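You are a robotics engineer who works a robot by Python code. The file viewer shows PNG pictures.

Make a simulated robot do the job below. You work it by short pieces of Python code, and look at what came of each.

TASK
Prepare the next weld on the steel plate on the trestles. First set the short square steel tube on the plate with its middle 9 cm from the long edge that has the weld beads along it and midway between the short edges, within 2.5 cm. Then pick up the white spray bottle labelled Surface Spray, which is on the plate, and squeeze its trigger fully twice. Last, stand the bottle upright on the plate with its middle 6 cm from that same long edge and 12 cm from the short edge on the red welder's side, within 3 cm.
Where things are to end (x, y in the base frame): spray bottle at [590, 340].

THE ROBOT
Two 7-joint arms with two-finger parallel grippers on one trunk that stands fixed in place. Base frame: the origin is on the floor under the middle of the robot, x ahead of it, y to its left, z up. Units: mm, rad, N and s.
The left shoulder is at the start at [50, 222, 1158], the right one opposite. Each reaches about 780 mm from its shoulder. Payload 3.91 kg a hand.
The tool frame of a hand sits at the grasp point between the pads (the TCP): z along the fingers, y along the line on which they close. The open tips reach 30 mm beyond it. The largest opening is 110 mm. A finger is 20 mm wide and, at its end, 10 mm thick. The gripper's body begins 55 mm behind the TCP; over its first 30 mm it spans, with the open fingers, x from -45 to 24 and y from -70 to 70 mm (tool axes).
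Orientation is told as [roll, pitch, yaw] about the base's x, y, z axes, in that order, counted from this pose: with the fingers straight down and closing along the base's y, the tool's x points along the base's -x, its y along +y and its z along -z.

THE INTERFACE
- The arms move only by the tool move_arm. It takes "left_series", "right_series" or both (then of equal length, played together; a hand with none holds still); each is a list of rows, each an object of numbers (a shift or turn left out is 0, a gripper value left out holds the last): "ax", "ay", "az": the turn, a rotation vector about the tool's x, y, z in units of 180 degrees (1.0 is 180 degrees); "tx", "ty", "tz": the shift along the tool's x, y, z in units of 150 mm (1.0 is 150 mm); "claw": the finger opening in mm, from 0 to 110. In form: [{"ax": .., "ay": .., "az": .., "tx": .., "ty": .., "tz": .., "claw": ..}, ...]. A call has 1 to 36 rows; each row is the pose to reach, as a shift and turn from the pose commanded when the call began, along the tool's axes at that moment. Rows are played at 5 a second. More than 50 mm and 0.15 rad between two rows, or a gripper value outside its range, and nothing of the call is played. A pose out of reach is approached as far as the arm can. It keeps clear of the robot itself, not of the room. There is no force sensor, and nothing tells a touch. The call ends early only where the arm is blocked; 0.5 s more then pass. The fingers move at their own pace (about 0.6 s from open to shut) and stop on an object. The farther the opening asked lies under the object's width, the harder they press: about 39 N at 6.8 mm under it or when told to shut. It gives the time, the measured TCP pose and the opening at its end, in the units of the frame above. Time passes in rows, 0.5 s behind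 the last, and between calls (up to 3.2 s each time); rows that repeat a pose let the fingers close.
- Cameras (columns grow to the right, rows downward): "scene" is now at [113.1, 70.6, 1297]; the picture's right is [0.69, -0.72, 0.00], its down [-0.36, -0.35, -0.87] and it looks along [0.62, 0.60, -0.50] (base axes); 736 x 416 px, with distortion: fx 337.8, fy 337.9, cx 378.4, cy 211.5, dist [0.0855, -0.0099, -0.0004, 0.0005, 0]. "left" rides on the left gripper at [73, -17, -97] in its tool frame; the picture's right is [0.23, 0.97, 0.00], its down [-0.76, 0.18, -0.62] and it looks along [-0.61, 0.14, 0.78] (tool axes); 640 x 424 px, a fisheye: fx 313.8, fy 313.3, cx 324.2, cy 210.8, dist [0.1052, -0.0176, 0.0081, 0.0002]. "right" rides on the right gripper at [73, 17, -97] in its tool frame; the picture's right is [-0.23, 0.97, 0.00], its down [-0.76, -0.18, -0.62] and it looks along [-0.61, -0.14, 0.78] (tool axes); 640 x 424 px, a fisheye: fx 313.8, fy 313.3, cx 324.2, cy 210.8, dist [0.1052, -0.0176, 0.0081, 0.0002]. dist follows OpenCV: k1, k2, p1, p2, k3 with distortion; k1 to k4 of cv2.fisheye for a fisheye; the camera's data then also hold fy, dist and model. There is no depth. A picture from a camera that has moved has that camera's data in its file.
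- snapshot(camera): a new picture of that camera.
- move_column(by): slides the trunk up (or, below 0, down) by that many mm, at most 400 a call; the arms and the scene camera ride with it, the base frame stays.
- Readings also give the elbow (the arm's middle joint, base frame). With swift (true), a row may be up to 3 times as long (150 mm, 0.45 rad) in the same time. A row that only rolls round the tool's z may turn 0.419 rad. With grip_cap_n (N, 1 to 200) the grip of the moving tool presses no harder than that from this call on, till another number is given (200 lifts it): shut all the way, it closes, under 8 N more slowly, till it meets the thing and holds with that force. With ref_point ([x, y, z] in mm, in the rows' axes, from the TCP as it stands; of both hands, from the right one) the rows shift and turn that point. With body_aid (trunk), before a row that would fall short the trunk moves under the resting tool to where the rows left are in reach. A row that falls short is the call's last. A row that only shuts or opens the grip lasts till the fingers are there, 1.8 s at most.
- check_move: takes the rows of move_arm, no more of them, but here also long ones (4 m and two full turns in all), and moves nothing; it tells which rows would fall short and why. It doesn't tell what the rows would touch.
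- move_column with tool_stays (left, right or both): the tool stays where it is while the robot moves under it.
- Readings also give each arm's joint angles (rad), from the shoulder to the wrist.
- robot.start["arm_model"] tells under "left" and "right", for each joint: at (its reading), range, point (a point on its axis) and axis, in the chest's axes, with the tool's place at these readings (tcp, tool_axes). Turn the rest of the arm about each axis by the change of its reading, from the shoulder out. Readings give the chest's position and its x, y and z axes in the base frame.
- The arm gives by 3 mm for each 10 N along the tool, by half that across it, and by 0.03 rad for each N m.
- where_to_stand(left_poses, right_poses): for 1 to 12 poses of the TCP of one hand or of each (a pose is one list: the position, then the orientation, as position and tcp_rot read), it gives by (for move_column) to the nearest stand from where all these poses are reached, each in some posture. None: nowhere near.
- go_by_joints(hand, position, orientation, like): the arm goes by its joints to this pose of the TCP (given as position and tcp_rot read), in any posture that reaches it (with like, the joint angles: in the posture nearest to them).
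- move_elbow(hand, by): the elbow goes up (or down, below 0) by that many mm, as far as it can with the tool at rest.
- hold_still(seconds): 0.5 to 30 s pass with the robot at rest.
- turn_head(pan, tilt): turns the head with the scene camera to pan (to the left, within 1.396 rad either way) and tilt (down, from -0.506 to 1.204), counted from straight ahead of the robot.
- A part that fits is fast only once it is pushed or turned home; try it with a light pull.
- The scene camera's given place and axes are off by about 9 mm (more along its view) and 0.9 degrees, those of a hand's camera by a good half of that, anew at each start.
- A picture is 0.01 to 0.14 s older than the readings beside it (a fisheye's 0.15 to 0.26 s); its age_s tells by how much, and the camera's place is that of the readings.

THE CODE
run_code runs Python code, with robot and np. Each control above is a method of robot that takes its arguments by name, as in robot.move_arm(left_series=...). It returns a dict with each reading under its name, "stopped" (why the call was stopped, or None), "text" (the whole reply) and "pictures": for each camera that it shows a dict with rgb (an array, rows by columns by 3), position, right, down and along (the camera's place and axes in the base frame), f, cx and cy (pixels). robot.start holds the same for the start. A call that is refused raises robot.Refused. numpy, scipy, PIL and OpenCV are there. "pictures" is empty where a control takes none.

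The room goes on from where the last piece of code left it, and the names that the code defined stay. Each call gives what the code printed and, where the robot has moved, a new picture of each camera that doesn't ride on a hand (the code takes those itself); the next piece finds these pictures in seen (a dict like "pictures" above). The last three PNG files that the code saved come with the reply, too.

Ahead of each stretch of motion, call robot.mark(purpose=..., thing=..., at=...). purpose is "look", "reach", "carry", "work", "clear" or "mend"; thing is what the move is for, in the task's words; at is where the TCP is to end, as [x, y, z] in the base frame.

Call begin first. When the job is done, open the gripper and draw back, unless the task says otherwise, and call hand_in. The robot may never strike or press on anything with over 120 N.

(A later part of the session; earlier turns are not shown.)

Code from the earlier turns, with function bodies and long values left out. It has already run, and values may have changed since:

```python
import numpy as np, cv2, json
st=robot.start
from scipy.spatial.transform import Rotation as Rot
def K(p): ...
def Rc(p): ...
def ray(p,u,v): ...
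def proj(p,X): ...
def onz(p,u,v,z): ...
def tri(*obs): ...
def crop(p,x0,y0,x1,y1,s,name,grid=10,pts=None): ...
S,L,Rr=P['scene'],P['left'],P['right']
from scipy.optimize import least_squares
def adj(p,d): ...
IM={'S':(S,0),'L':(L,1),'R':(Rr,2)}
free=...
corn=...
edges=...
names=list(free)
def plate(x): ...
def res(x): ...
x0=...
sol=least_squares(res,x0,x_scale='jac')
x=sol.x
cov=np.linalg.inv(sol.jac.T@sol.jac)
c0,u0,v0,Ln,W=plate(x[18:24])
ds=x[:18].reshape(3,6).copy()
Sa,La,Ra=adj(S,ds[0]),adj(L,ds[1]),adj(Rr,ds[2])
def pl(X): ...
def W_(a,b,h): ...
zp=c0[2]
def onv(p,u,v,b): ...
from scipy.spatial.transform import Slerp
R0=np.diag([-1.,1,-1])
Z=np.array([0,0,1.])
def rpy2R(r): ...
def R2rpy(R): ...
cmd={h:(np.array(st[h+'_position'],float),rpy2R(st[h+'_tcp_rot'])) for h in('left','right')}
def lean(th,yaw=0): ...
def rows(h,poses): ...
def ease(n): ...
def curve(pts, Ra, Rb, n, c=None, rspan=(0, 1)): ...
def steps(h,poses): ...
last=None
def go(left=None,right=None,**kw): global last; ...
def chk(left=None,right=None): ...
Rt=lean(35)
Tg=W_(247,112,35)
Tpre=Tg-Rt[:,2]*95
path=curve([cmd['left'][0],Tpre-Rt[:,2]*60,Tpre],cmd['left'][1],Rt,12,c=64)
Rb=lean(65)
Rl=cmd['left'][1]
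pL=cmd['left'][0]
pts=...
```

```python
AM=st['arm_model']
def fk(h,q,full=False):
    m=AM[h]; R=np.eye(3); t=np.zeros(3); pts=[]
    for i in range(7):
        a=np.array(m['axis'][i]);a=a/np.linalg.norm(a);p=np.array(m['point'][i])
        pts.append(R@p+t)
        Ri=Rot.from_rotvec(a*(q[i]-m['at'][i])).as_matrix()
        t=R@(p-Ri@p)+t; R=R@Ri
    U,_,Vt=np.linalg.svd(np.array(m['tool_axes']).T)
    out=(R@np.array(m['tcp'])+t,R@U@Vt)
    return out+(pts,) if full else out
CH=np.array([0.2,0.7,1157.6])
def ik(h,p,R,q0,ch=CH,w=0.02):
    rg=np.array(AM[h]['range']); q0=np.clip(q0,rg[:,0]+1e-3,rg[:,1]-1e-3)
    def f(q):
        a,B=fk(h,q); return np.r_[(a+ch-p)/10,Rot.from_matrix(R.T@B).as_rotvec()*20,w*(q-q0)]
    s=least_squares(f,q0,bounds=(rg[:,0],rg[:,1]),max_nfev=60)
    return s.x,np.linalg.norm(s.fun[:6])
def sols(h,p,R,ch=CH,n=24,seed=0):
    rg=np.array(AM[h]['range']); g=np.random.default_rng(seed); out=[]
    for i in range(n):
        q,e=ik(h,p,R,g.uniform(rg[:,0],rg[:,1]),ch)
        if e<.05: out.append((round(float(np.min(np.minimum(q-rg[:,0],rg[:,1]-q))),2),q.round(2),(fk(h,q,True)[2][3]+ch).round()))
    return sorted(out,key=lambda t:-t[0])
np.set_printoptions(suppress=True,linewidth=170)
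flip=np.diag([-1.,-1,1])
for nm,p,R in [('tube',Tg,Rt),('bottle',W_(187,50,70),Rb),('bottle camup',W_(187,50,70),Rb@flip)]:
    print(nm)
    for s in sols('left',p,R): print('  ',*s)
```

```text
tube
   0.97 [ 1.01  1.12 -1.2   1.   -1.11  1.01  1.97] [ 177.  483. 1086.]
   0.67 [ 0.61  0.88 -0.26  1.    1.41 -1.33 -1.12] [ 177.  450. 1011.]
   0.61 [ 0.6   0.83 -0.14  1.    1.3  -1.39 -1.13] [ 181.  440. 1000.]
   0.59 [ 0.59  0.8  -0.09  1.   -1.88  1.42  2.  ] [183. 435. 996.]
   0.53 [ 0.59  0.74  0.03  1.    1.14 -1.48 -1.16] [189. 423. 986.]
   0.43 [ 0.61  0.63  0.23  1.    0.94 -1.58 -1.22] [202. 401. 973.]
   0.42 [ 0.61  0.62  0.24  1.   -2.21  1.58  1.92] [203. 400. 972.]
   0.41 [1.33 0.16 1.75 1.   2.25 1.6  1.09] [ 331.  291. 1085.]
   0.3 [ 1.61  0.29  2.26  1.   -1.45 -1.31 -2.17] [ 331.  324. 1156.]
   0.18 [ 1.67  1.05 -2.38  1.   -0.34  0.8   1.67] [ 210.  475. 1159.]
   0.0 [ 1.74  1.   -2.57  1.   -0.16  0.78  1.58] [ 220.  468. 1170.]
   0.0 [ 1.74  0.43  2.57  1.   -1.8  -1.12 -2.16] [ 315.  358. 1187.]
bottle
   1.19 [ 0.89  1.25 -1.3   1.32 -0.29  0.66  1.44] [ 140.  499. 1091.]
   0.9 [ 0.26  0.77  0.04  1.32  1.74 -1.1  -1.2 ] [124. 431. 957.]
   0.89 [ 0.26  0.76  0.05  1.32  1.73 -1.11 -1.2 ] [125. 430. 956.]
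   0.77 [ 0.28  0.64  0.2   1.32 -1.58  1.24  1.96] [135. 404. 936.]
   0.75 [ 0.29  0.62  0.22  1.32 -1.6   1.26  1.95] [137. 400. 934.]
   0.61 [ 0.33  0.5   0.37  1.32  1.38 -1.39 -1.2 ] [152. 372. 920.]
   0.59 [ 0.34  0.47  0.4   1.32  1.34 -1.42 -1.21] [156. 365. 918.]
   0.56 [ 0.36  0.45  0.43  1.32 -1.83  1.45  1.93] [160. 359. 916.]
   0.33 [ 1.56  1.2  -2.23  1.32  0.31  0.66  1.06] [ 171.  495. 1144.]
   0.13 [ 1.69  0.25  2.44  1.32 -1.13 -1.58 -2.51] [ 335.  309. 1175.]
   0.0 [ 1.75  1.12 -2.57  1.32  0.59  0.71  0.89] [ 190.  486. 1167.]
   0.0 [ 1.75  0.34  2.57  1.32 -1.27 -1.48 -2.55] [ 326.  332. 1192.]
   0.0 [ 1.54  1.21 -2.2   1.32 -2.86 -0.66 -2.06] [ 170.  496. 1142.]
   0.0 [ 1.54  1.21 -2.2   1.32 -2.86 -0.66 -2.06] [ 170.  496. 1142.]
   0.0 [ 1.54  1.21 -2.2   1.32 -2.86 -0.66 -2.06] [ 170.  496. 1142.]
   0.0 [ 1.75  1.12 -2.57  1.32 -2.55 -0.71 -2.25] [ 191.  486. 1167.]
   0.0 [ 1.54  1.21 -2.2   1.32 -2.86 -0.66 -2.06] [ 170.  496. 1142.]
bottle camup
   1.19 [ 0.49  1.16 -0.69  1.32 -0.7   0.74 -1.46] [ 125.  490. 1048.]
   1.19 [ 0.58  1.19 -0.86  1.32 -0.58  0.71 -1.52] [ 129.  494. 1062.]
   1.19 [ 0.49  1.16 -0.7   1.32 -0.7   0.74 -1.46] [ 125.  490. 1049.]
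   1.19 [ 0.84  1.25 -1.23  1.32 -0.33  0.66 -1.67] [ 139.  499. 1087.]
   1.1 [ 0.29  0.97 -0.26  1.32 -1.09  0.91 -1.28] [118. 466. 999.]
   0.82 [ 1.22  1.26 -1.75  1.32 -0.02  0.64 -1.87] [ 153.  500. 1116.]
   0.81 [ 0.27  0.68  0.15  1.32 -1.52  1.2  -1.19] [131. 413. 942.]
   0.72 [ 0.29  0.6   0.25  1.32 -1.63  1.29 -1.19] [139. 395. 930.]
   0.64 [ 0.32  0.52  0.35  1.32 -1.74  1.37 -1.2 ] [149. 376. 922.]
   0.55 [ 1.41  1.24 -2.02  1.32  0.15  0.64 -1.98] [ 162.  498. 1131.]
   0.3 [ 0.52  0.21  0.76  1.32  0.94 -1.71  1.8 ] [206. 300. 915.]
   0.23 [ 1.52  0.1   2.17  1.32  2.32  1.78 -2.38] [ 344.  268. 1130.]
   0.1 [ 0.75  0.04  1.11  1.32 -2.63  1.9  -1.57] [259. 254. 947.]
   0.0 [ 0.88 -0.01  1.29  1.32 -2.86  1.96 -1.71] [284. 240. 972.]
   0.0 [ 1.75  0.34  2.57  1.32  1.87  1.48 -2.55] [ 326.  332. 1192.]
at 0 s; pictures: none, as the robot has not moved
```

```python
qs=np.array(st['left_joint angles'])
def handpts(p,R,w=110):
    T=[(sx,sy*(w/2+k),z) for sx in(-10,10) for sy in(-1,1) for k,z in((0,30),(10,30),(16,0),(16,-50))]
    T+=[(a,b,z) for a in(-45,24) for b in(-70,0,70) for z in(-55,-85,-110)]
    T+=[(a,b,z) for a in(62,105) for b in(-36,2) for z in(-88,-130)]
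    return p+np.array(T,float)@R.T
def bott_d(X,cu=172,cv=50):
    Y=X-c0; a=Y@u0-cu;b=Y@v0-cv;h=Y[:,2]
    hu=np.interp(h,[0,85,170,205,210,256],[53,53,15,17,60,60]);hv=np.interp(h,[0,85,170,256],[34,34,15,17])
    return np.sqrt(np.maximum(abs(a)-hu,0)**2+np.maximum(abs(b)-hv,0)**2+np.maximum(h-256,0)**2)
for like in ([0.45,1.0,-0.2,1.2,1.5,-1.3,-1.1],[0.5,1.15,-0.4,1.2,1.7,-1.2,-1.1]):
    qp,e=ik('left',Tpre,Rt,np.array(like)); print(qp.round(2),e)
    for s in np.linspace(0,1,11):
        p,R,pts=fk('left',qs+(qp-qs)*s,True); H=handpts(p+CH,R)
        print(round(s,1),pl(p+CH),R2rpy(R).round(2),'bottle clear',bott_d(H).min().round(),'low',(H[:,2].min()-zp).round(),'elbow',(pts[3]+CH).round())
```

```text
[ 0.57  1.08 -0.19  1.14  1.54 -1.46 -1.06] 8.879066907193664e-06
0.0 [306.3 -75.1 285.3] [ 0. -0.  0.] bottle clear 121.0 low 255.0 elbow [  84.  483. 1299.]
0.1 [316.6 -44.  287.5] [-0.05 -0.09 -0.05] bottle clear 115.0 low 253.0 elbow [  74.  497. 1274.]
0.2 [328.6 -14.8 284.7] [-0.09 -0.18 -0.1 ] bottle clear 97.0 low 248.0 elbow [  67.  507. 1247.]
0.3 [340.3  12.  276.5] [-0.12 -0.26 -0.15] bottle clear 85.0 low 238.0 elbow [  64.  514. 1219.]
0.4 [350.2  36.2 262.9] [-0.13 -0.34 -0.21] bottle clear 81.0 low 223.0 elbow [  65.  519. 1191.]
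0.5 [356.5  57.4 244.2] [-0.13 -0.4  -0.27] bottle clear 80.0 low 205.0 elbow [  70.  521. 1163.]
0.6 [358.   75.5 221.4] [-0.13 -0.46 -0.35] bottle clear 94.0 low 183.0 elbow [  78.  519. 1135.]
0.7 [353.6  90.1 195.5] [-0.11 -0.51 -0.43] bottle clear 93.0 low 158.0 elbow [  90.  515. 1109.]
0.8 [342.8 101.2 167.9] [-0.08 -0.56 -0.53] bottle clear 88.0 low 133.0 elbow [ 105.  507. 1086.]
0.9 [325.3 108.5 139.9] [-0.05 -0.59 -0.65] bottle clear 79.0 low 107.0 elbow [ 123.  497. 1065.]
1.0 [301.5 112.  112.8] [ 0.   -0.61 -0.79] bottle clear 55.0 low 83.0 elbow [ 144.  484. 1047.]
[ 0.63  1.17 -0.4   1.14  1.7  -1.36 -1.07] 1.1497397054467052e-05
0.0 [306.3 -75.1 285.3] [ 0. -0.  0.] bottle clear 121.0 low 255.0 elbow [  84.  483. 1299.]
0.1 [317.3 -45.2 285.3] [-0.06 -0.08 -0.04] bottle clear 116.0 low 251.0 elbow [  73.  496. 1276.]
0.2 [329.3 -17.1 280.5] [-0.11 -0.17 -0.09] bottle clear 99.0 low 242.0 elbow [  66.  505. 1252.]
0.3 [340.6   8.7 270.6] [-0.15 -0.25 -0.13] bottle clear 87.0 low 230.0 elbow [  62.  513. 1227.]
0.4 [349.6  32.  255.8] [-0.17 -0.32 -0.19] bottle clear 82.0 low 214.0 elbow [  62.  518. 1201.]
0.5 [355.1  52.7 236.7] [-0.17 -0.39 -0.25] bottle clear 80.0 low 195.0 elbow [  66.  520. 1175.]
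0.6 [355.7  70.5 214.1] [-0.17 -0.45 -0.32] bottle clear 92.0 low 173.0 elbow [  74.  520. 1150.]
0.7 [350.9  85.3 189.1] [-0.15 -0.51 -0.41] bottle clear 90.0 low 150.0 elbow [  85.  517. 1126.]
0.8 [340.1  97.2 163.1] [-0.11 -0.55 -0.52] bottle clear 86.0 low 126.0 elbow [ 100.  512. 1105.]
0.9 [323.5 106.1 137.2] [-0.06 -0.59 -0.64] bottle clear 78.0 low 103.0 elbow [ 117.  505. 1086.]
1.0 [301.5 112.  112.8] [ 0.   -0.61 -0.79] bottle clear 55.0 low 83.0 elbow [ 137.  494. 1070.]
at 0 s; pictures: none, as the robot has not moved
```

```python
qp,e=ik('left',Tpre,Rt,np.array([0.5,1.1,-0.3,1.2,1.6,-1.3,-1.1]))
robot.mark(purpose='reach',thing='short square steel tube',at=[float(a) for a in Tg.round()])
r=robot.go_by_joints(hand='left',position=[float(a) for a in Tpre],orientation=[float(a) for a in R2rpy(Rt)],like=[float(a) for a in qp])
print(r['text'])
cmd['left']=(Tpre.copy(),Rt.copy())
L1=robot.snapshot(camera='left')['pictures']['left']
print({k:v for k,v in L1.items() if k!='rgb'})
crop(L1,0,0,640,424,2,'a.png',grid=40)
```

```text
time_s: 2.4
left_position: [489.8, 504.9, 933.7]
left_tcp_rot: [0.002, -0.612, -0.792]
left_gripper_width: 110.1
left_joint angles: [0.592, 1.117, -0.281, 1.131, 1.611, -1.414, -1.075]
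left_elbow: [140.3, 484.5, 1056.5]
right_position: [402.3, 5.5, 1154.9]
right_tcp_rot: [0.001, -0.002, 0.001]
right_gripper_width: 110.0
right_joint angles: [2.056, 0.208, -1.574, 1.484, -1.105, 1.703, -1.836]
right_elbow: [310.6, -265.8, 1298.3]
trunk travel left (down, up): [-400.0, 82.0]
chest position: [0.4, 0.4, 1159.5]
chest axes: [[1.0, 0.0, 0.0], [0.0, 1.0, 0.0], [0.0, 0.0, 1.0]]
head pan, tilt: [0.768, 0.52]
{'position': array([396.6, 576.2, 971. ]), 'right': array([ 0.5632,  0.8163, -0.1283]), 'down': array([ 0.3102, -0.0649,  0.9484]), 'along': array([ 0.7659, -0.574 , -0.2898]), 'f': 313.8, 'cx': 324.2, 'cy': 210.8, 'fy': 313.3, 'dist': array([ 0.1052, -0.0176,  0.0081,  0.0002]), 'model': 'fisheye', 'age_s': 0.207}
at 2 s; pictures: scene, a.png
```

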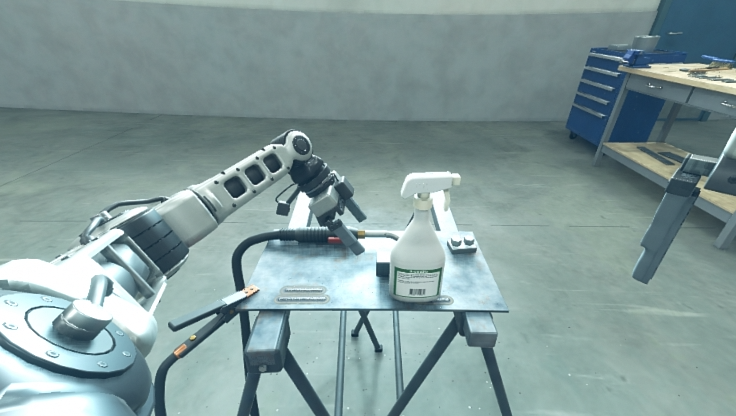

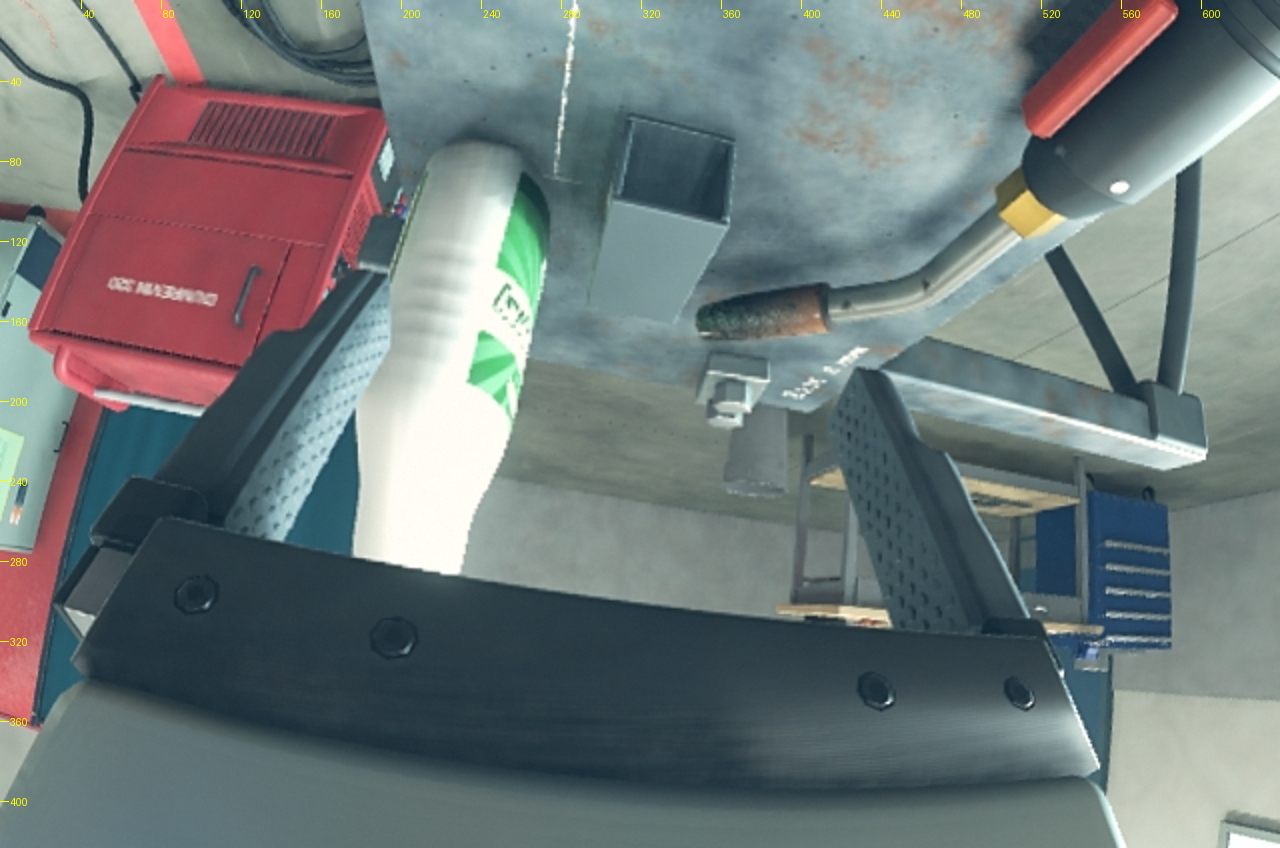

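```python
crop(L1,270,40,400,180,8,'a.png')
crop(L1,160,50,300,300,5,'b.png')
crop(L1,330,130,480,230,8,'c.png')
L1a=adj(L1,ds[1])
print(proj(L1a,[W_(249.3,93,0),W_(249.3,131,0),W_(249.3,93,36.6),W_(249.3,131,36.6),W_(171,93,36.6),W_(171,131,36.6),W_(0,W,0)]).round(1))
```

```text
[[301.5  69.7]
 [354.6  81.5]
 [292.5 112.6]
 [350.  124.5]
 [284.5 162.5]
 [327.2 170.5]
 [399.5 210.5]]
at 2 s; pictures: a.png, b.png, c.png
```

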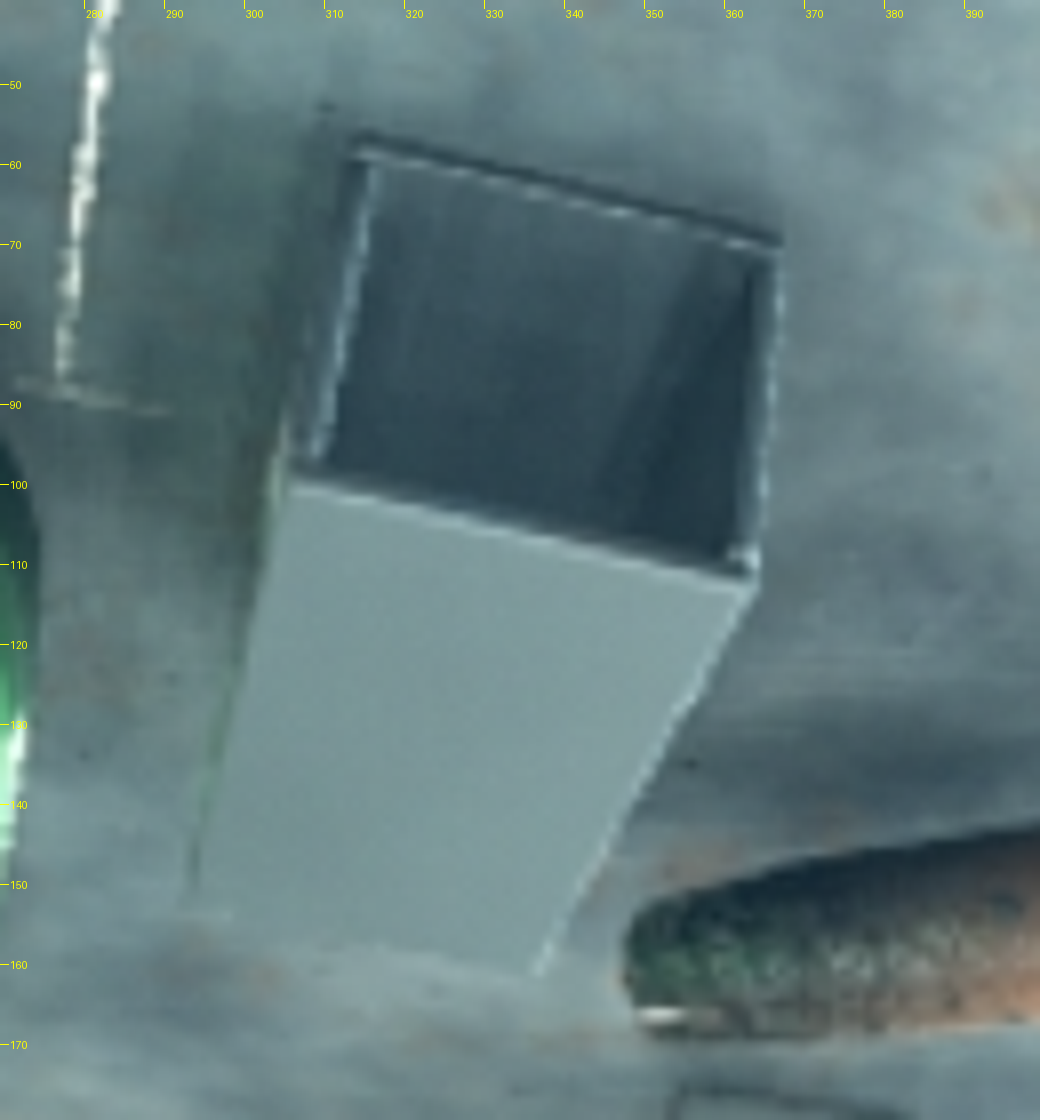

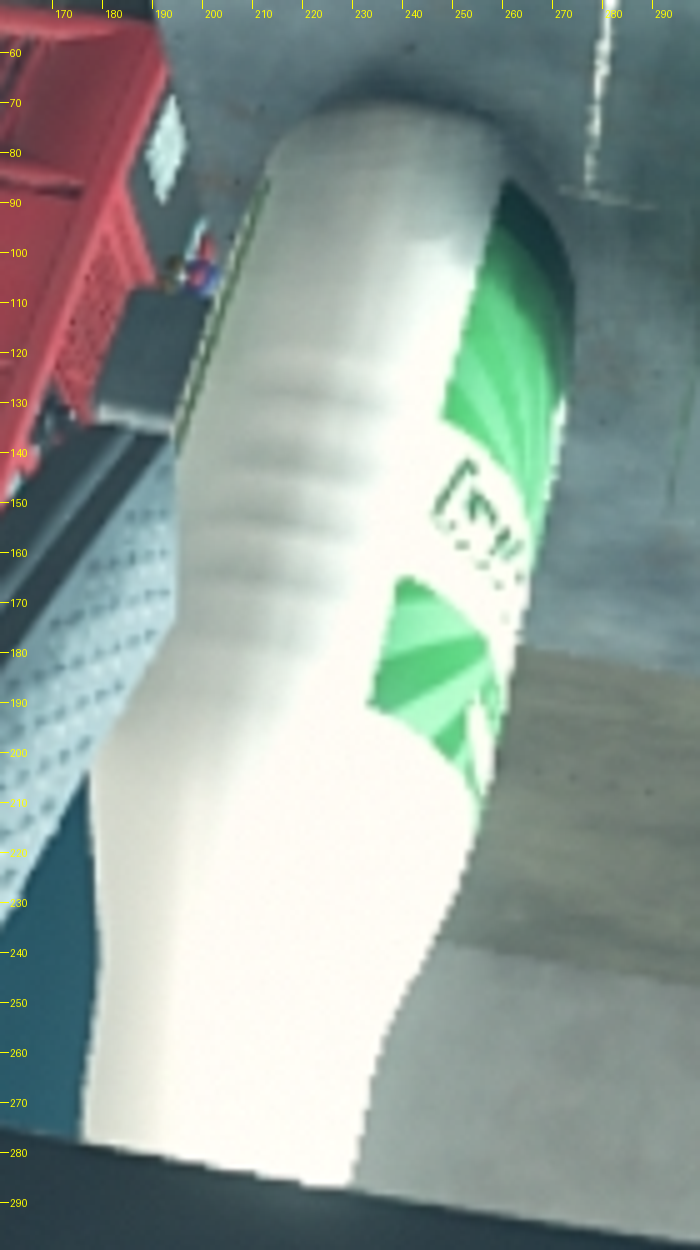

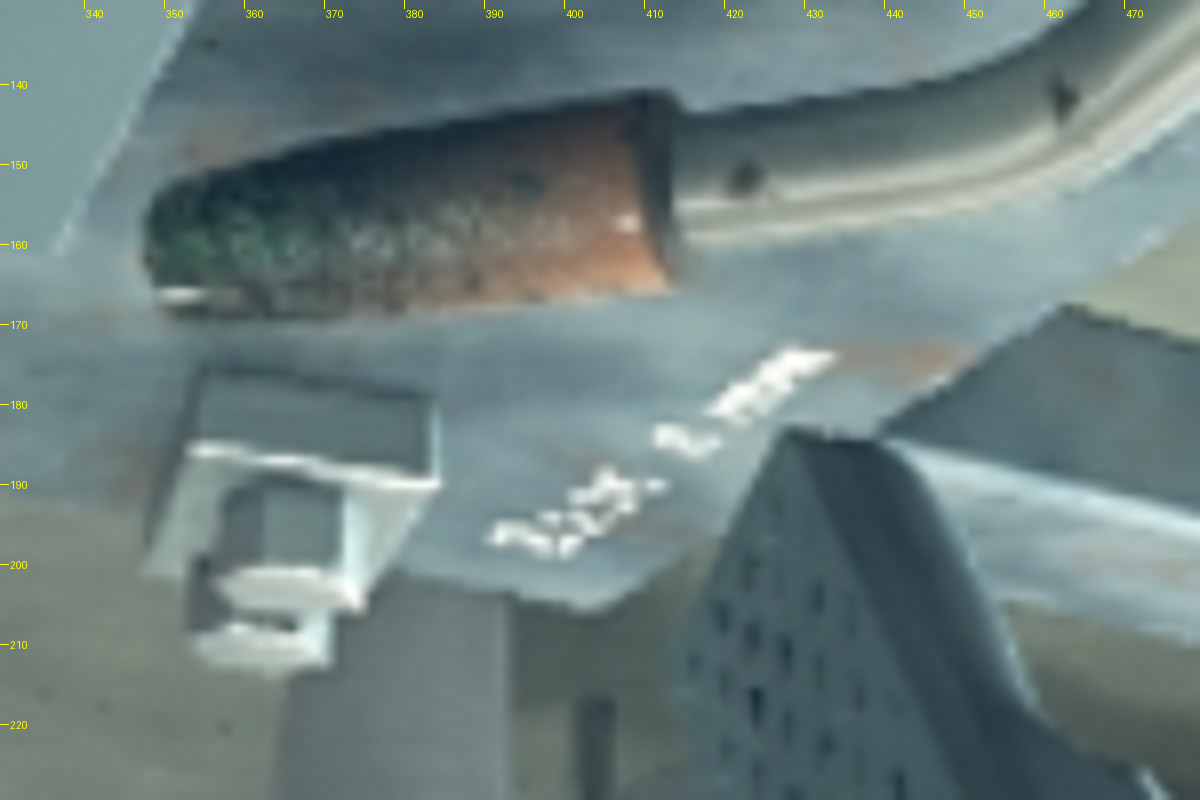

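```python
IM['L1']=(L1,1)
free['tt'][1]['L1']=(305.3,99.3); free['tb'][1]['L1']=(313.3,56)
free['tft']=(0,{'L':(365.3,214),'L1':(364.3,112.3)})
free['tfb']=(1,{'L':(362.3,198),'L1':(367.3,68.7)})
free['tbk']=(0,{'L':(320,234.5),'L1':(336.5,162)})
free['BL'][1]['L1']=(213,84.5)
free['tres']=(0,{'L':(339,277),'L1':(463,167.5),'S':(439.5,229.8)})
del free['tres']
free['dot']=(0,{'L':(377,249),'L1':(462.3,142),'S':(385,233)})
free['BR'][1].clear(); del free['BR']
corn[(0,1)]['L1']=(403.5,206)
edges+=[('L1',(463,167.5),1),('L1',(192,60),0)]
def bundle(verbose=True):
    global names,x,ds,c0n,Xs,sol
    names=list(free)
    x0=np.r_[np.zeros(18),622,213,820,np.radians(135),512,272,np.concatenate([tri(*[(IM[k][0],*uv) for k,uv in free[n][1].items()])[0] for n in names])]
    sol=least_squares(res,x0,x_scale='jac',loss='soft_l1',f_scale=1.5); x=sol.x
    ds=x[:18].reshape(3,6).copy(); Xs=dict(zip(names,x[24:].reshape(-1,3)))
    cov=np.linalg.inv(sol.jac.T@sol.jac)
    print(sol.cost,'\n',ds.round(3),x[18:24].round(3),np.sqrt(np.diag(cov))[18:24].round(2))
    print(res(x).round(1))
bundle()
c0,u0,v0,Ln,W=plate(x[18:24]); zp=c0[2]
for n in names: print(n,Xs[n].round(1),pl(Xs[n]))
print('bottle goal',W_(120,60,0),'tube goal',W_(Ln/2,90,0))
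```

```text
26.651159224440676 
 [[  2.341   1.903 -10.448  -0.001  -0.002  -0.02 ]
 [  1.166   0.29   -1.3     0.002   0.01    0.001]
 [  1.303   0.925   7.066   0.001  -0.007  -0.   ]] [632.143 215.315 810.137   2.358 525.164 277.623] [1.77 2.31 2.4  0.   4.05 2.29]
[ 0.5  0.4 -1.3 -0.1 -0.2 -2.2  0.4  0.1 -0.3  0.3  2.1  0.3  0.4  0.3  1.8  0.2 -1.3 -0.   0.8 -0.1  0.2 -0.9  0.4  0.5 -0.4 -0.6 -0.8 -1.2  0.4  0.5  0.2 -0.  -0.4
  0.8 -0.1  4.  -0.3 -1.1  0.2  0.7  0.5 -0.5  0.1  0.8  0.2 -0.  -0.3 -0.1 -0.1 -0.1 -0.1  0.4  0.   0.2  0.1  0.1 -0.8 -0.1 -0.4 -0.1 -0.1  0.3 -0.   0.2  0.   0.4
 -0.2  0.2 -0.3 -0.   0.   0.1 -0.2  0.4 -0.6 -0.   0.3 -0.2 -0.2 -0.  -0.2  0.1 -0.3 -0.1 -0.2  0.1 -0.4 -0.1 -0.3  0.1 -0.  -0.   0.   0.   1.2  0.6 -0.5  0.2 -0.5
  0.1  0.5 -0.1 -0.2  0.   0.4 -0.1 -0.2 -0.1 -0.3  0.2 -0.4 -1.5 -0.   0.8  0.8  1.4  1.  -0.   0.7 -0.1 -0.  -0.3 -0.5  2.1 -0.4 -0.6  0.6  0.   0.2  1.1  1.8 -1.2
  1.   1.3]
TL [491.8 388.4 894.4] [221.6  23.6  84.2]
BL [491.7 388.  824.8] [221.4  23.2  14.7]
TR [554.4 326.1 893.1] [133.3  23.7  82.9]
bead [577.9 303.8 810.2] [100.9  24.4   0.1]
b1l [324.5 556.4 810.1] [458.7  24.5  -0. ]
b1r [401.2 478.3 810.2] [349.2  23.4   0. ]
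b2l [346.1 570.9 810.1] [453.5  50.1  -0.1]
b2r [412.3 503.5 810.2] [359.1  49.    0. ]
tt [517.6 462.6 848.3] [255.7  94.4  38.2]
tb [517.4 462.4 810. ] [255.7  94.1  -0.1]
rv1 [305.  608.2 817. ] [509.   47.5   6.9]
rv2 [293.2 608.  816.2] [517.2  39.    6.1]
bolt [252.9 587.7 807.9] [531.5  -3.8  -2.2]
tft [546.4 489.9 847.4] [254.5 134.1  37.3]
tfb [545.  490.1 809.9] [255.6 133.2  -0.2]
tbk [601.4 433.9 848.5] [176.  133.1  38.4]
dot [624.2 538.3 835.5] [233.5 223.2  25.4]
bottle goal [589.46030892 342.507972   810.13725685] tube goal [509.6068298  464.38128535 810.13725685]
at 2 s; pictures: none, as the robot has not moved
```

```python
Sa,La,Ra,L1a=adj(S,ds[0]),adj(L,ds[1]),adj(Rr,ds[2]),adj(L1,ds[1])
def onu(p,u,v,a):
    o,d=ray(p,u,v); return o+d*(a-(o-c0)@u0)/(d@u0)
print('back label corner',pl(onu(L1a,260.3,85,221.4)),pl(onu(L1a,233,190.5,221.4)))
for uv in [(274,110),(271,140),(264,175),(256,210),(247,238),(236,258),(230,285)]: print('back sil',pl(onu(L1a,*uv,177)))
for uv in [(177.5,205),(179.5,240),(176,277)]: print('front sil',pl(onu(L1a,*uv,190)))
print('base front',pl(onz(Sa,415,301.3,zp)), 'base end',pl(onz(L1a,238,69.5,zp+2)))
for n,uv in dict(headback=(400.5,192),headbackbot=(403,196.5),nozzle=(460,178),top=(430,173),trigtop=(446.5,188),trigmidfront=(450,200),trigtip=(445.5,209),trigtipfront=(448,208),collarL=(413,202),collarR=(432,202),neckL=(414,214),neckR=(429.3,214),shL=(390,256),shR=(444.7,256),botL=(388.5,290),botR=(440.3,290)).items():
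    print(n,pl(onv(Sa,*uv,43)))
print('left tcp',pl(cmd['left'][0]))
```

```text
back label corner [221.4  58.8   7.6] [221.4  58.3  96.1]
back sil [177.   70.   -1.2]
back sil [177.   73.2  30. ]
back sil [177.   73.6  63.6]
back sil [177.   72.8  94.6]
back sil [177.   69.9 118.3]
back sil [177.   64.4 135.2]
back sil [177.   63.5 156.4]
front sil [190.   13.8 104.9]
front sil [190.   21.8 130.9]
front sil [190.   25.1 157.9]
base front [178.5  17.2   0. ] base end [228.4  40.1   2. ]
headback [216.6  43.  229.4]
headbackbot [211.8  43.  220.7]
nozzle [118.   43.  256.6]
top [169.1  43.  265.3]
trigtop [138.4  43.  237.8]
trigmidfront [129.5  43.  214.7]
trigtip [135.3  43.  196.6]
trigtipfront [131.1  43.  198.7]
collarL [193.7  43.  210. ]
collarR [160.5  43.  210.4]
neckL [190.3  43.  185.7]
neckR [162.9  43.  186. ]
shL [230.1  43.   91.5]
shR [125.   43.   92.9]
botL [230.4  43.    4.9]
botR [124.5  43.    6.4]
left tcp [306.8 104.1 124.9]
at 2 s; pictures: none, as the robot has not moved
```

```python
Rt=lean(35); Tg=W_(245,113.8,36)
robot.mark(purpose='reach',thing='short square steel tube',at=[float(a) for a in Tg.round()])
path=curve([cmd['left'][0],Tg-Rt[:,2]*70,Tg],cmd['left'][1],Rt,7,c=58)
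print(steps('left',path))
go(left=path)
L2=robot.snapshot(camera='left')['pictures']['left']; L2a=adj(L2,ds[1])
crop(L2,0,0,640,424,2,'a.png',grid=40,pts=proj(L2a,[Xs[n] for n in('tt','tb','tft','tfb','tbk')]))
```

```text
(np.float64(24.4), 0.001)
left at [539.5, 469.4, 846.7] plate [244.9 114.7  36.6] err [0.6 0.6 0.6] rot err 0.0032 w 58.0 q [0.712, 0.864, -0.391, 0.866, 1.457, -1.283, -1.187] elbow [192.4, 443.0, 1023.1]
stopped None t 4.1 chest [0.4, 0.4, 1159.5]
at 4 s; pictures: scene, a.png
```

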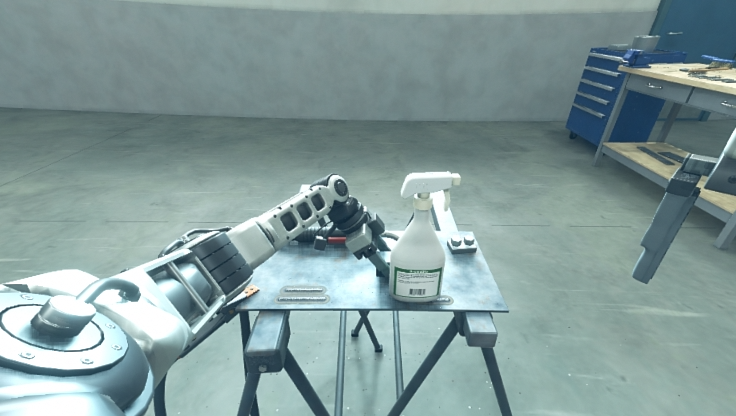

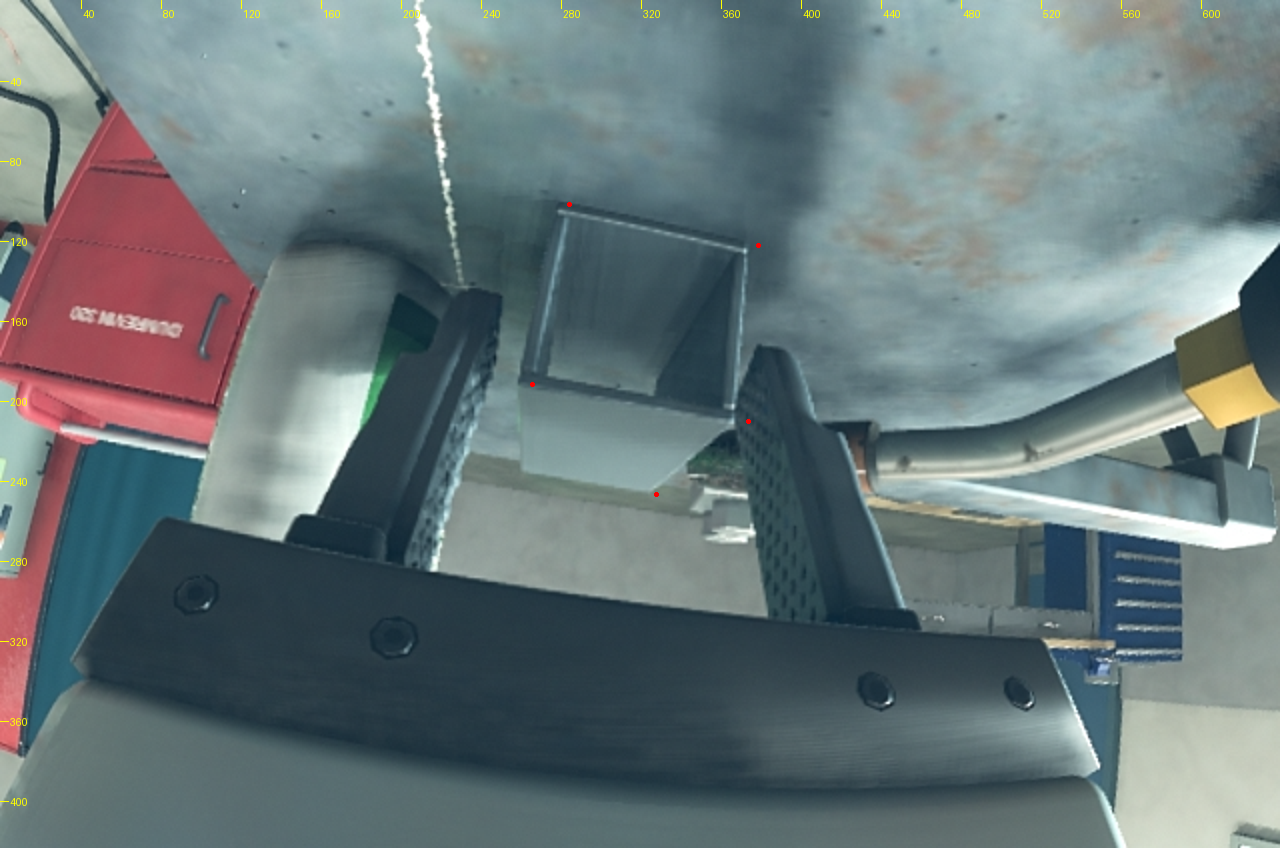

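```python
go(left=[(Tg,Rt,0)])
Tp=W_(245+(Ln/2-216),90.5,36.2)
if 33<last['left_gripper_width']<42:
    robot.mark(purpose='carry',thing='short square steel tube',at=[float(a) for a in Tp.round()])
    path=curve([Tg,W_(247,113.8,68),W_(292,98,68),Tp],Rt,Rt,9)
    print(steps('left',path)); go(left=path)
L3=robot.snapshot(camera='left')['pictures']['left']; L3a=adj(L3,ds[1])
a,b=Ln/2+40,90
crop(L3,0,0,640,424,2,'a.png',grid=40,pts=proj(L3a,[W_(a,b-19.5,0),W_(a,b+19.5,0),W_(a,b-19.5,38.5),W_(a,b+19.5,38.5),W_(a-80,b+19.5,38.5)]))
```

```text
left at [539.5, 469.7, 846.6] plate [245.2 114.9  36.5] err [0.6 0.9 0.5] rot err 0.0033 w 39.9 q [0.712, 0.864, -0.389, 0.866, 1.457, -1.283, -1.189] elbow [192.4, 443.0, 1023.1]
stopped None t 5.1 chest [0.4, 0.4, 1159.5]
(np.float64(12.9), 0.0)
left at [490.2, 484.6, 847.4] plate [290.6  90.6  37.3] err [ 0.8 -0.6  1.1] rot err 0.0038 w 39.9 q [0.464, 1.025, -0.309, 1.101, 1.59, -1.241, -1.14] elbow [138.2, 475.2, 1024.4]
stopped None t 7.4 chest [0.2, 0.3, 1158.8]
at 7 s; pictures: scene, a.png
```

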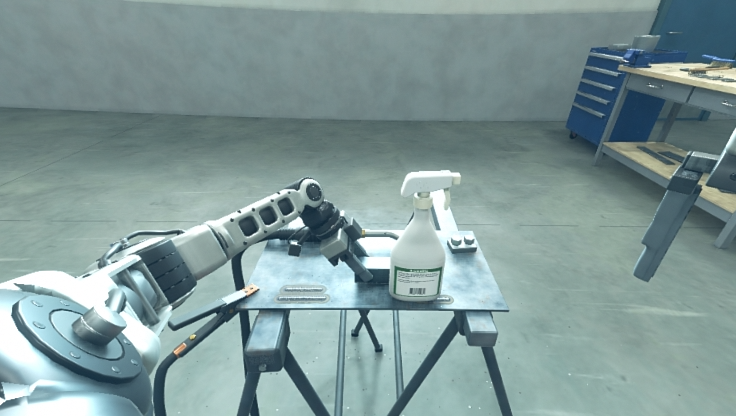

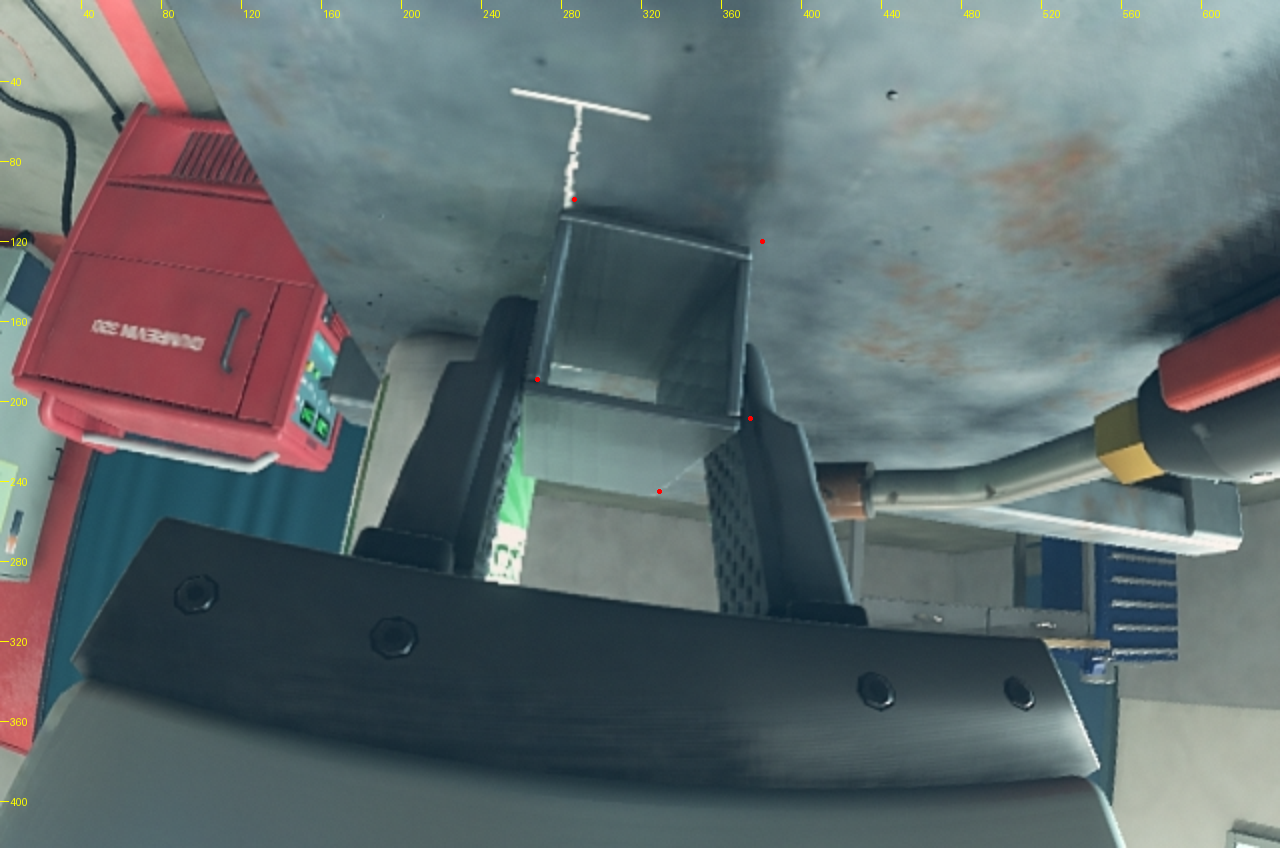

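```python
def Rz(d): return Rot.from_euler('z',d,degrees=True).as_matrix()
Rb=lean(65); B0=W_(177.5,43,0); GU,GH=14.5,78
def left_for(B,psi): return B+Rz(psi)@u0*GU+Z*GH, lean(65,psi)
def right_for(B,psi,a=-17,b=0,h=201,pitch=0):
    u,v=Rz(psi)@u0,Rz(psi)@v0; t=np.radians(pitch)
    z=v*np.cos(t)-Z*np.sin(t); y=u; xx=np.cross(y,z)
    return B+a*u+b*v+h*Z, np.array([xx,y,z]).T
Bg,_=left_for(B0,0); Bpre=Bg-Rb[:,2]*85
rel=[(Tp-Z*1.2,Rt,40),(Tp-Z*1.2,Rt,58)]
way=curve([Tp-Z*1.2,Tp-Rt[:,2]*95,W_(335,45,130),Bpre-Rb[:,2]*30,Bg],Rt,Rb,14,c=58,rspan=(.15,.7))
for p,R,_ in way:
    H=handpts(p,R,90); print(pl(p),'low',(H[:,2].min()-zp).round(),'tip h',(H[:16,2].min()-zp).round())
for B,psi in [(np.array([490,320,zp+60]),35),(np.array([505,320,zp+60]),25)]:
    pL,RL=left_for(B,psi); pR,RR=right_for(B,psi)
    print(RR.round(2))
    print('L',ik('left',pL,RL,np.array([0.26,0.77,0.04,1.32,1.74,-1.1,-1.2])))
    for s in sols('right',pR,RR,n=10): print('  R',*s)
    chk(left=way+[(Bg+Z*50,Rb,None),(pL,RL,None),(*left_for(W_(120,60,50),10),None),(*left_for(W_(120,60,0),10),None)])
    chk(right=curve([cmd['right'][0],pR-RR[:,2]*170,pR-RR[:,2]*80],cmd['right'][1],RR,16)+[(pR,RR,None)])
    print(Rot.from_matrix(cmd['right'][1].T@RR).magnitude())
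```

```text
[294.3  90.5  38.9] low 9.0 tip h 9.0
[301.4  89.9  49.7] low 19.0 tip h 19.0
[310.9  87.7  65.2] low 35.0 tip h 35.0
[319.6  83.   82.2] low 52.0 tip h 52.0
[324.7  75.9  97.7] low 69.0 tip h 69.0
[324.   67.2 109.4] low 82.0 tip h 82.0
[316.4  58.6 116. ] low 83.0 tip h 90.0
[301.9  51.6 117.1] low 70.0 tip h 93.0
[281.5  46.9 113.2] low 55.0 tip h 91.0
[257.5  44.4 105.6] low 48.0 tip h 84.0
[233.   43.3  96.1] low 38.0 tip h 74.0
[211.7  43.   87. ] low 29.0 tip h 65.0
[197.2  43.   80.4] low 22.0 tip h 59.0
[192.  43.  78.] low 20.0 tip h 56.0
[[ 0.   -0.99  0.17]
 [ 0.    0.17  0.99]
 [-1.    0.    0.  ]]
L (array([-0.11571953,  0.66058936,  0.1523889 ,  2.14825252,  0.64304089, -0.86302903,  0.10509705]), np.float64(0.0018537330692584828))
  R 0.09 [ 1.46 -0.31 -1.76  0.77 -2.59 -0.36 -2.12] [ 326. -112. 1123.]
  R 0.09 [ 1.46 -0.31 -1.75  0.77 -2.6  -0.35 -2.11] [ 326. -112. 1122.]
  R 0.07 [ 1.55 -0.33 -1.95  0.77  0.93  0.42  0.85] [ 325. -107. 1143.]
  R 0.04 [ 1.13 -0.36 -1.06  0.77  2.12 -0.44 -1.29] [ 301. -100. 1051.]
  R 0.0 [ 1.4  -0.3  -1.64  0.77 -2.86 -0.33 -1.97] [ 324. -114. 1110.]
every row is in reach
every row is in reach
1.9971821082476922
[[ 0.   -0.94  0.34]
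 [ 0.    0.34  0.94]
 [-1.    0.    0.  ]]
L (array([-0.05045051,  0.7226784 ,  0.15441515,  2.01339121,  0.97919111, -0.82629544, -0.19437807]), np.float64(0.0010043734639296634))
  R 0.12 [ 1.4  -0.28 -1.63  0.87 -2.13 -0.13 -2.7 ] [ 326. -120. 1108.]
  R 0.12 [ 1.34 -0.28 -1.53  0.87 -2.63 -0.09 -2.32] [ 323. -120. 1094.]
  R 0.06 [ 1.61 -0.34 -2.04  0.87  1.68  0.35  0.23] [ 325. -106. 1160.]
  R 0.0 [ 1.32 -0.28 -1.5   0.87 -2.86 -0.08 -2.13] [ 322. -119. 1089.]
  R 0.0 [ 1.01 -0.4  -0.89  0.87  1.47 -0.34 -0.87] [ 284.  -91. 1025.]
every row is in reach
every row is in reach
1.9063238998257643
at 7 s; pictures: scene
```

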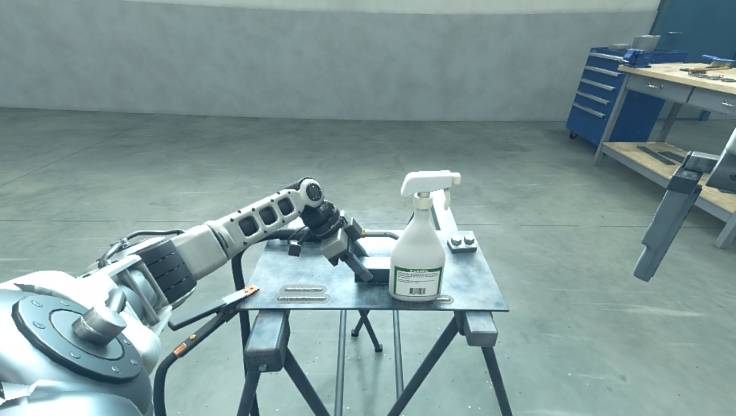

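```python
for uv in [(390,252),(393,246),(400,237),(407,228),(412,222),(413.5,217)]: print('profile',pl(onv(Sa,*uv,43)))
for t in [(24,0,-55),(0,0,-55),(-24,0,-55),(-45,0,-55),(-45,0,-85),(-50,0,-130),(0,0,30)]: print(t,pl(Bg+Rb@np.array(t,float)))
print('collar front top/bot',pl(onv(Sa,422,197.8,26.5)),pl(onv(Sa,422,208.7,26.5)))
print('head near-side bottom back',pl(onv(Sa,403,196.5,32)),pl(onv(Sa,413,192.7,32)),pl(onv(Sa,444,188,32)),'trig tip',pl(onv(Sa,445.5,209.3,38)))
S3=seen['scene']; S3a=adj(S3,ds[0])
crop(S3,330,160,480,320,7,'a.png')
```

```text
profile [230.4  43.  101. ]
profile [225.2  43.  115.1]
profile [212.9  43.  135.8]
profile [201.1  43.  155.8]
profile [192.7  43.  168.8]
profile [190.7  43.  179.4]
(24, 0, -55) [252.   43.   79.5]
(0, 0, -55) [241.8  43.  101.2]
(-24, 0, -55) [231.7  43.  123. ]
(-45, 0, -55) [222.8  43.  142. ]
(-45, 0, -85) [250.   43.  154.7]
(-50, 0, -130) [288.7  43.  178.3]
(0, 0, 30) [164.8  43.   65.3]
collar front top/bot [181.3  26.5 227.1] [179.6  26.5 206. ]
head near-side bottom back [212.9  32.  226.4] [196.4  32.  233.8] [145.2  32.  243.1] trig tip [136.4  38.  198.8]
at 7 s; pictures: a.png
```

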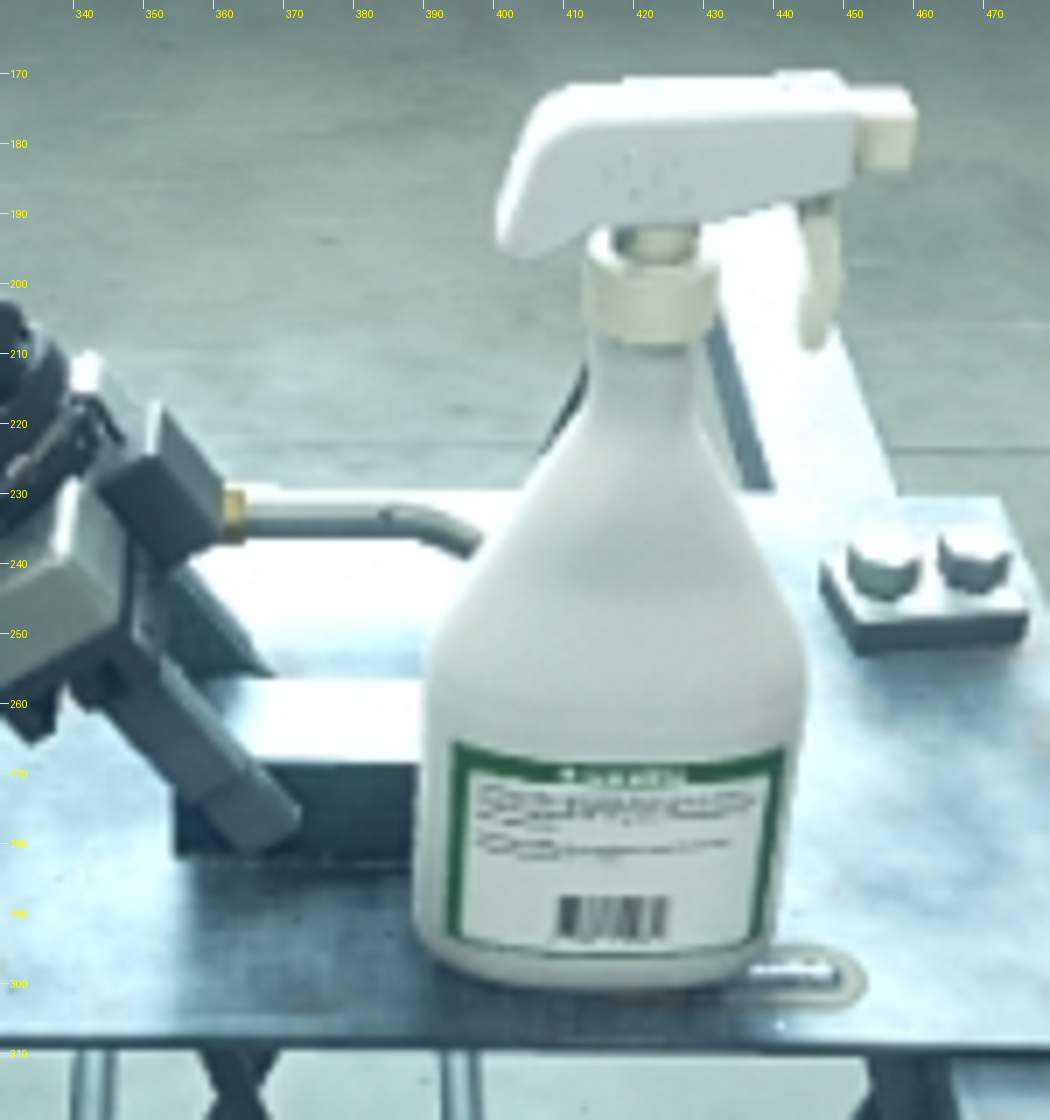

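```python
robot.mark(purpose='clear',thing='short square steel tube',at=[float(a) for a in (Tp-Z*1.2).round()])
go(left=[(Tp-Z*1.2,Rt,None),(Tp-Z*1.2,Rt,58)])
robot.mark(purpose='reach',thing='white spray bottle',at=[float(a) for a in Bg.round()])
way=curve([Tp-Z*1.2,Tp-Rt[:,2]*95,W_(335,45,130),Bpre-Rb[:,2]*30,Bg],Rt,Rb,15,c=58,rspan=(.15,.7))
way=[(p,R,58 if i<4 else 94) for i,(p,R,_) in enumerate(way)]
print(steps('left',way)); go(left=way)
L4=robot.snapshot(camera='left')['pictures']['left']; L4a=adj(L4,ds[1])
crop(L4,0,0,640,424,2,'a.png',grid=40,pts=proj(L4a,[W_(230,43,0),W_(230,43,50),W_(221.4,58.5,8),W_(221.4,23.2,14.7),W_(302.6,70,0),W_(302.6,70,40)]))
```

```text
left at [490.5, 484.5, 846.9] plate [290.3  90.8  36.8] err [ 1.1 -0.7  1.8] rot err 0.005 w 57.9 q [0.466, 1.021, -0.309, 1.096, 1.588, -1.241, -1.143] elbow [138.2, 475.2, 1024.4]
stopped None t 8.0 chest [-0.0, 0.2, 1158.9]
(np.float64(24.3), 0.1)
left at [528.3, 381.2, 887.2] plate [190.6  44.3  77.1] err [ 1.9 -0.1 -0.9] rot err 0.004 w 94.0 q [0.283, 0.862, -0.106, 1.286, 1.89, -1.011, -1.248] elbow [123.7, 440.5, 973.2]
stopped None t 11.3 chest [-0.3, -0.8, 1158.1]
at 11 s; pictures: scene, a.png
```

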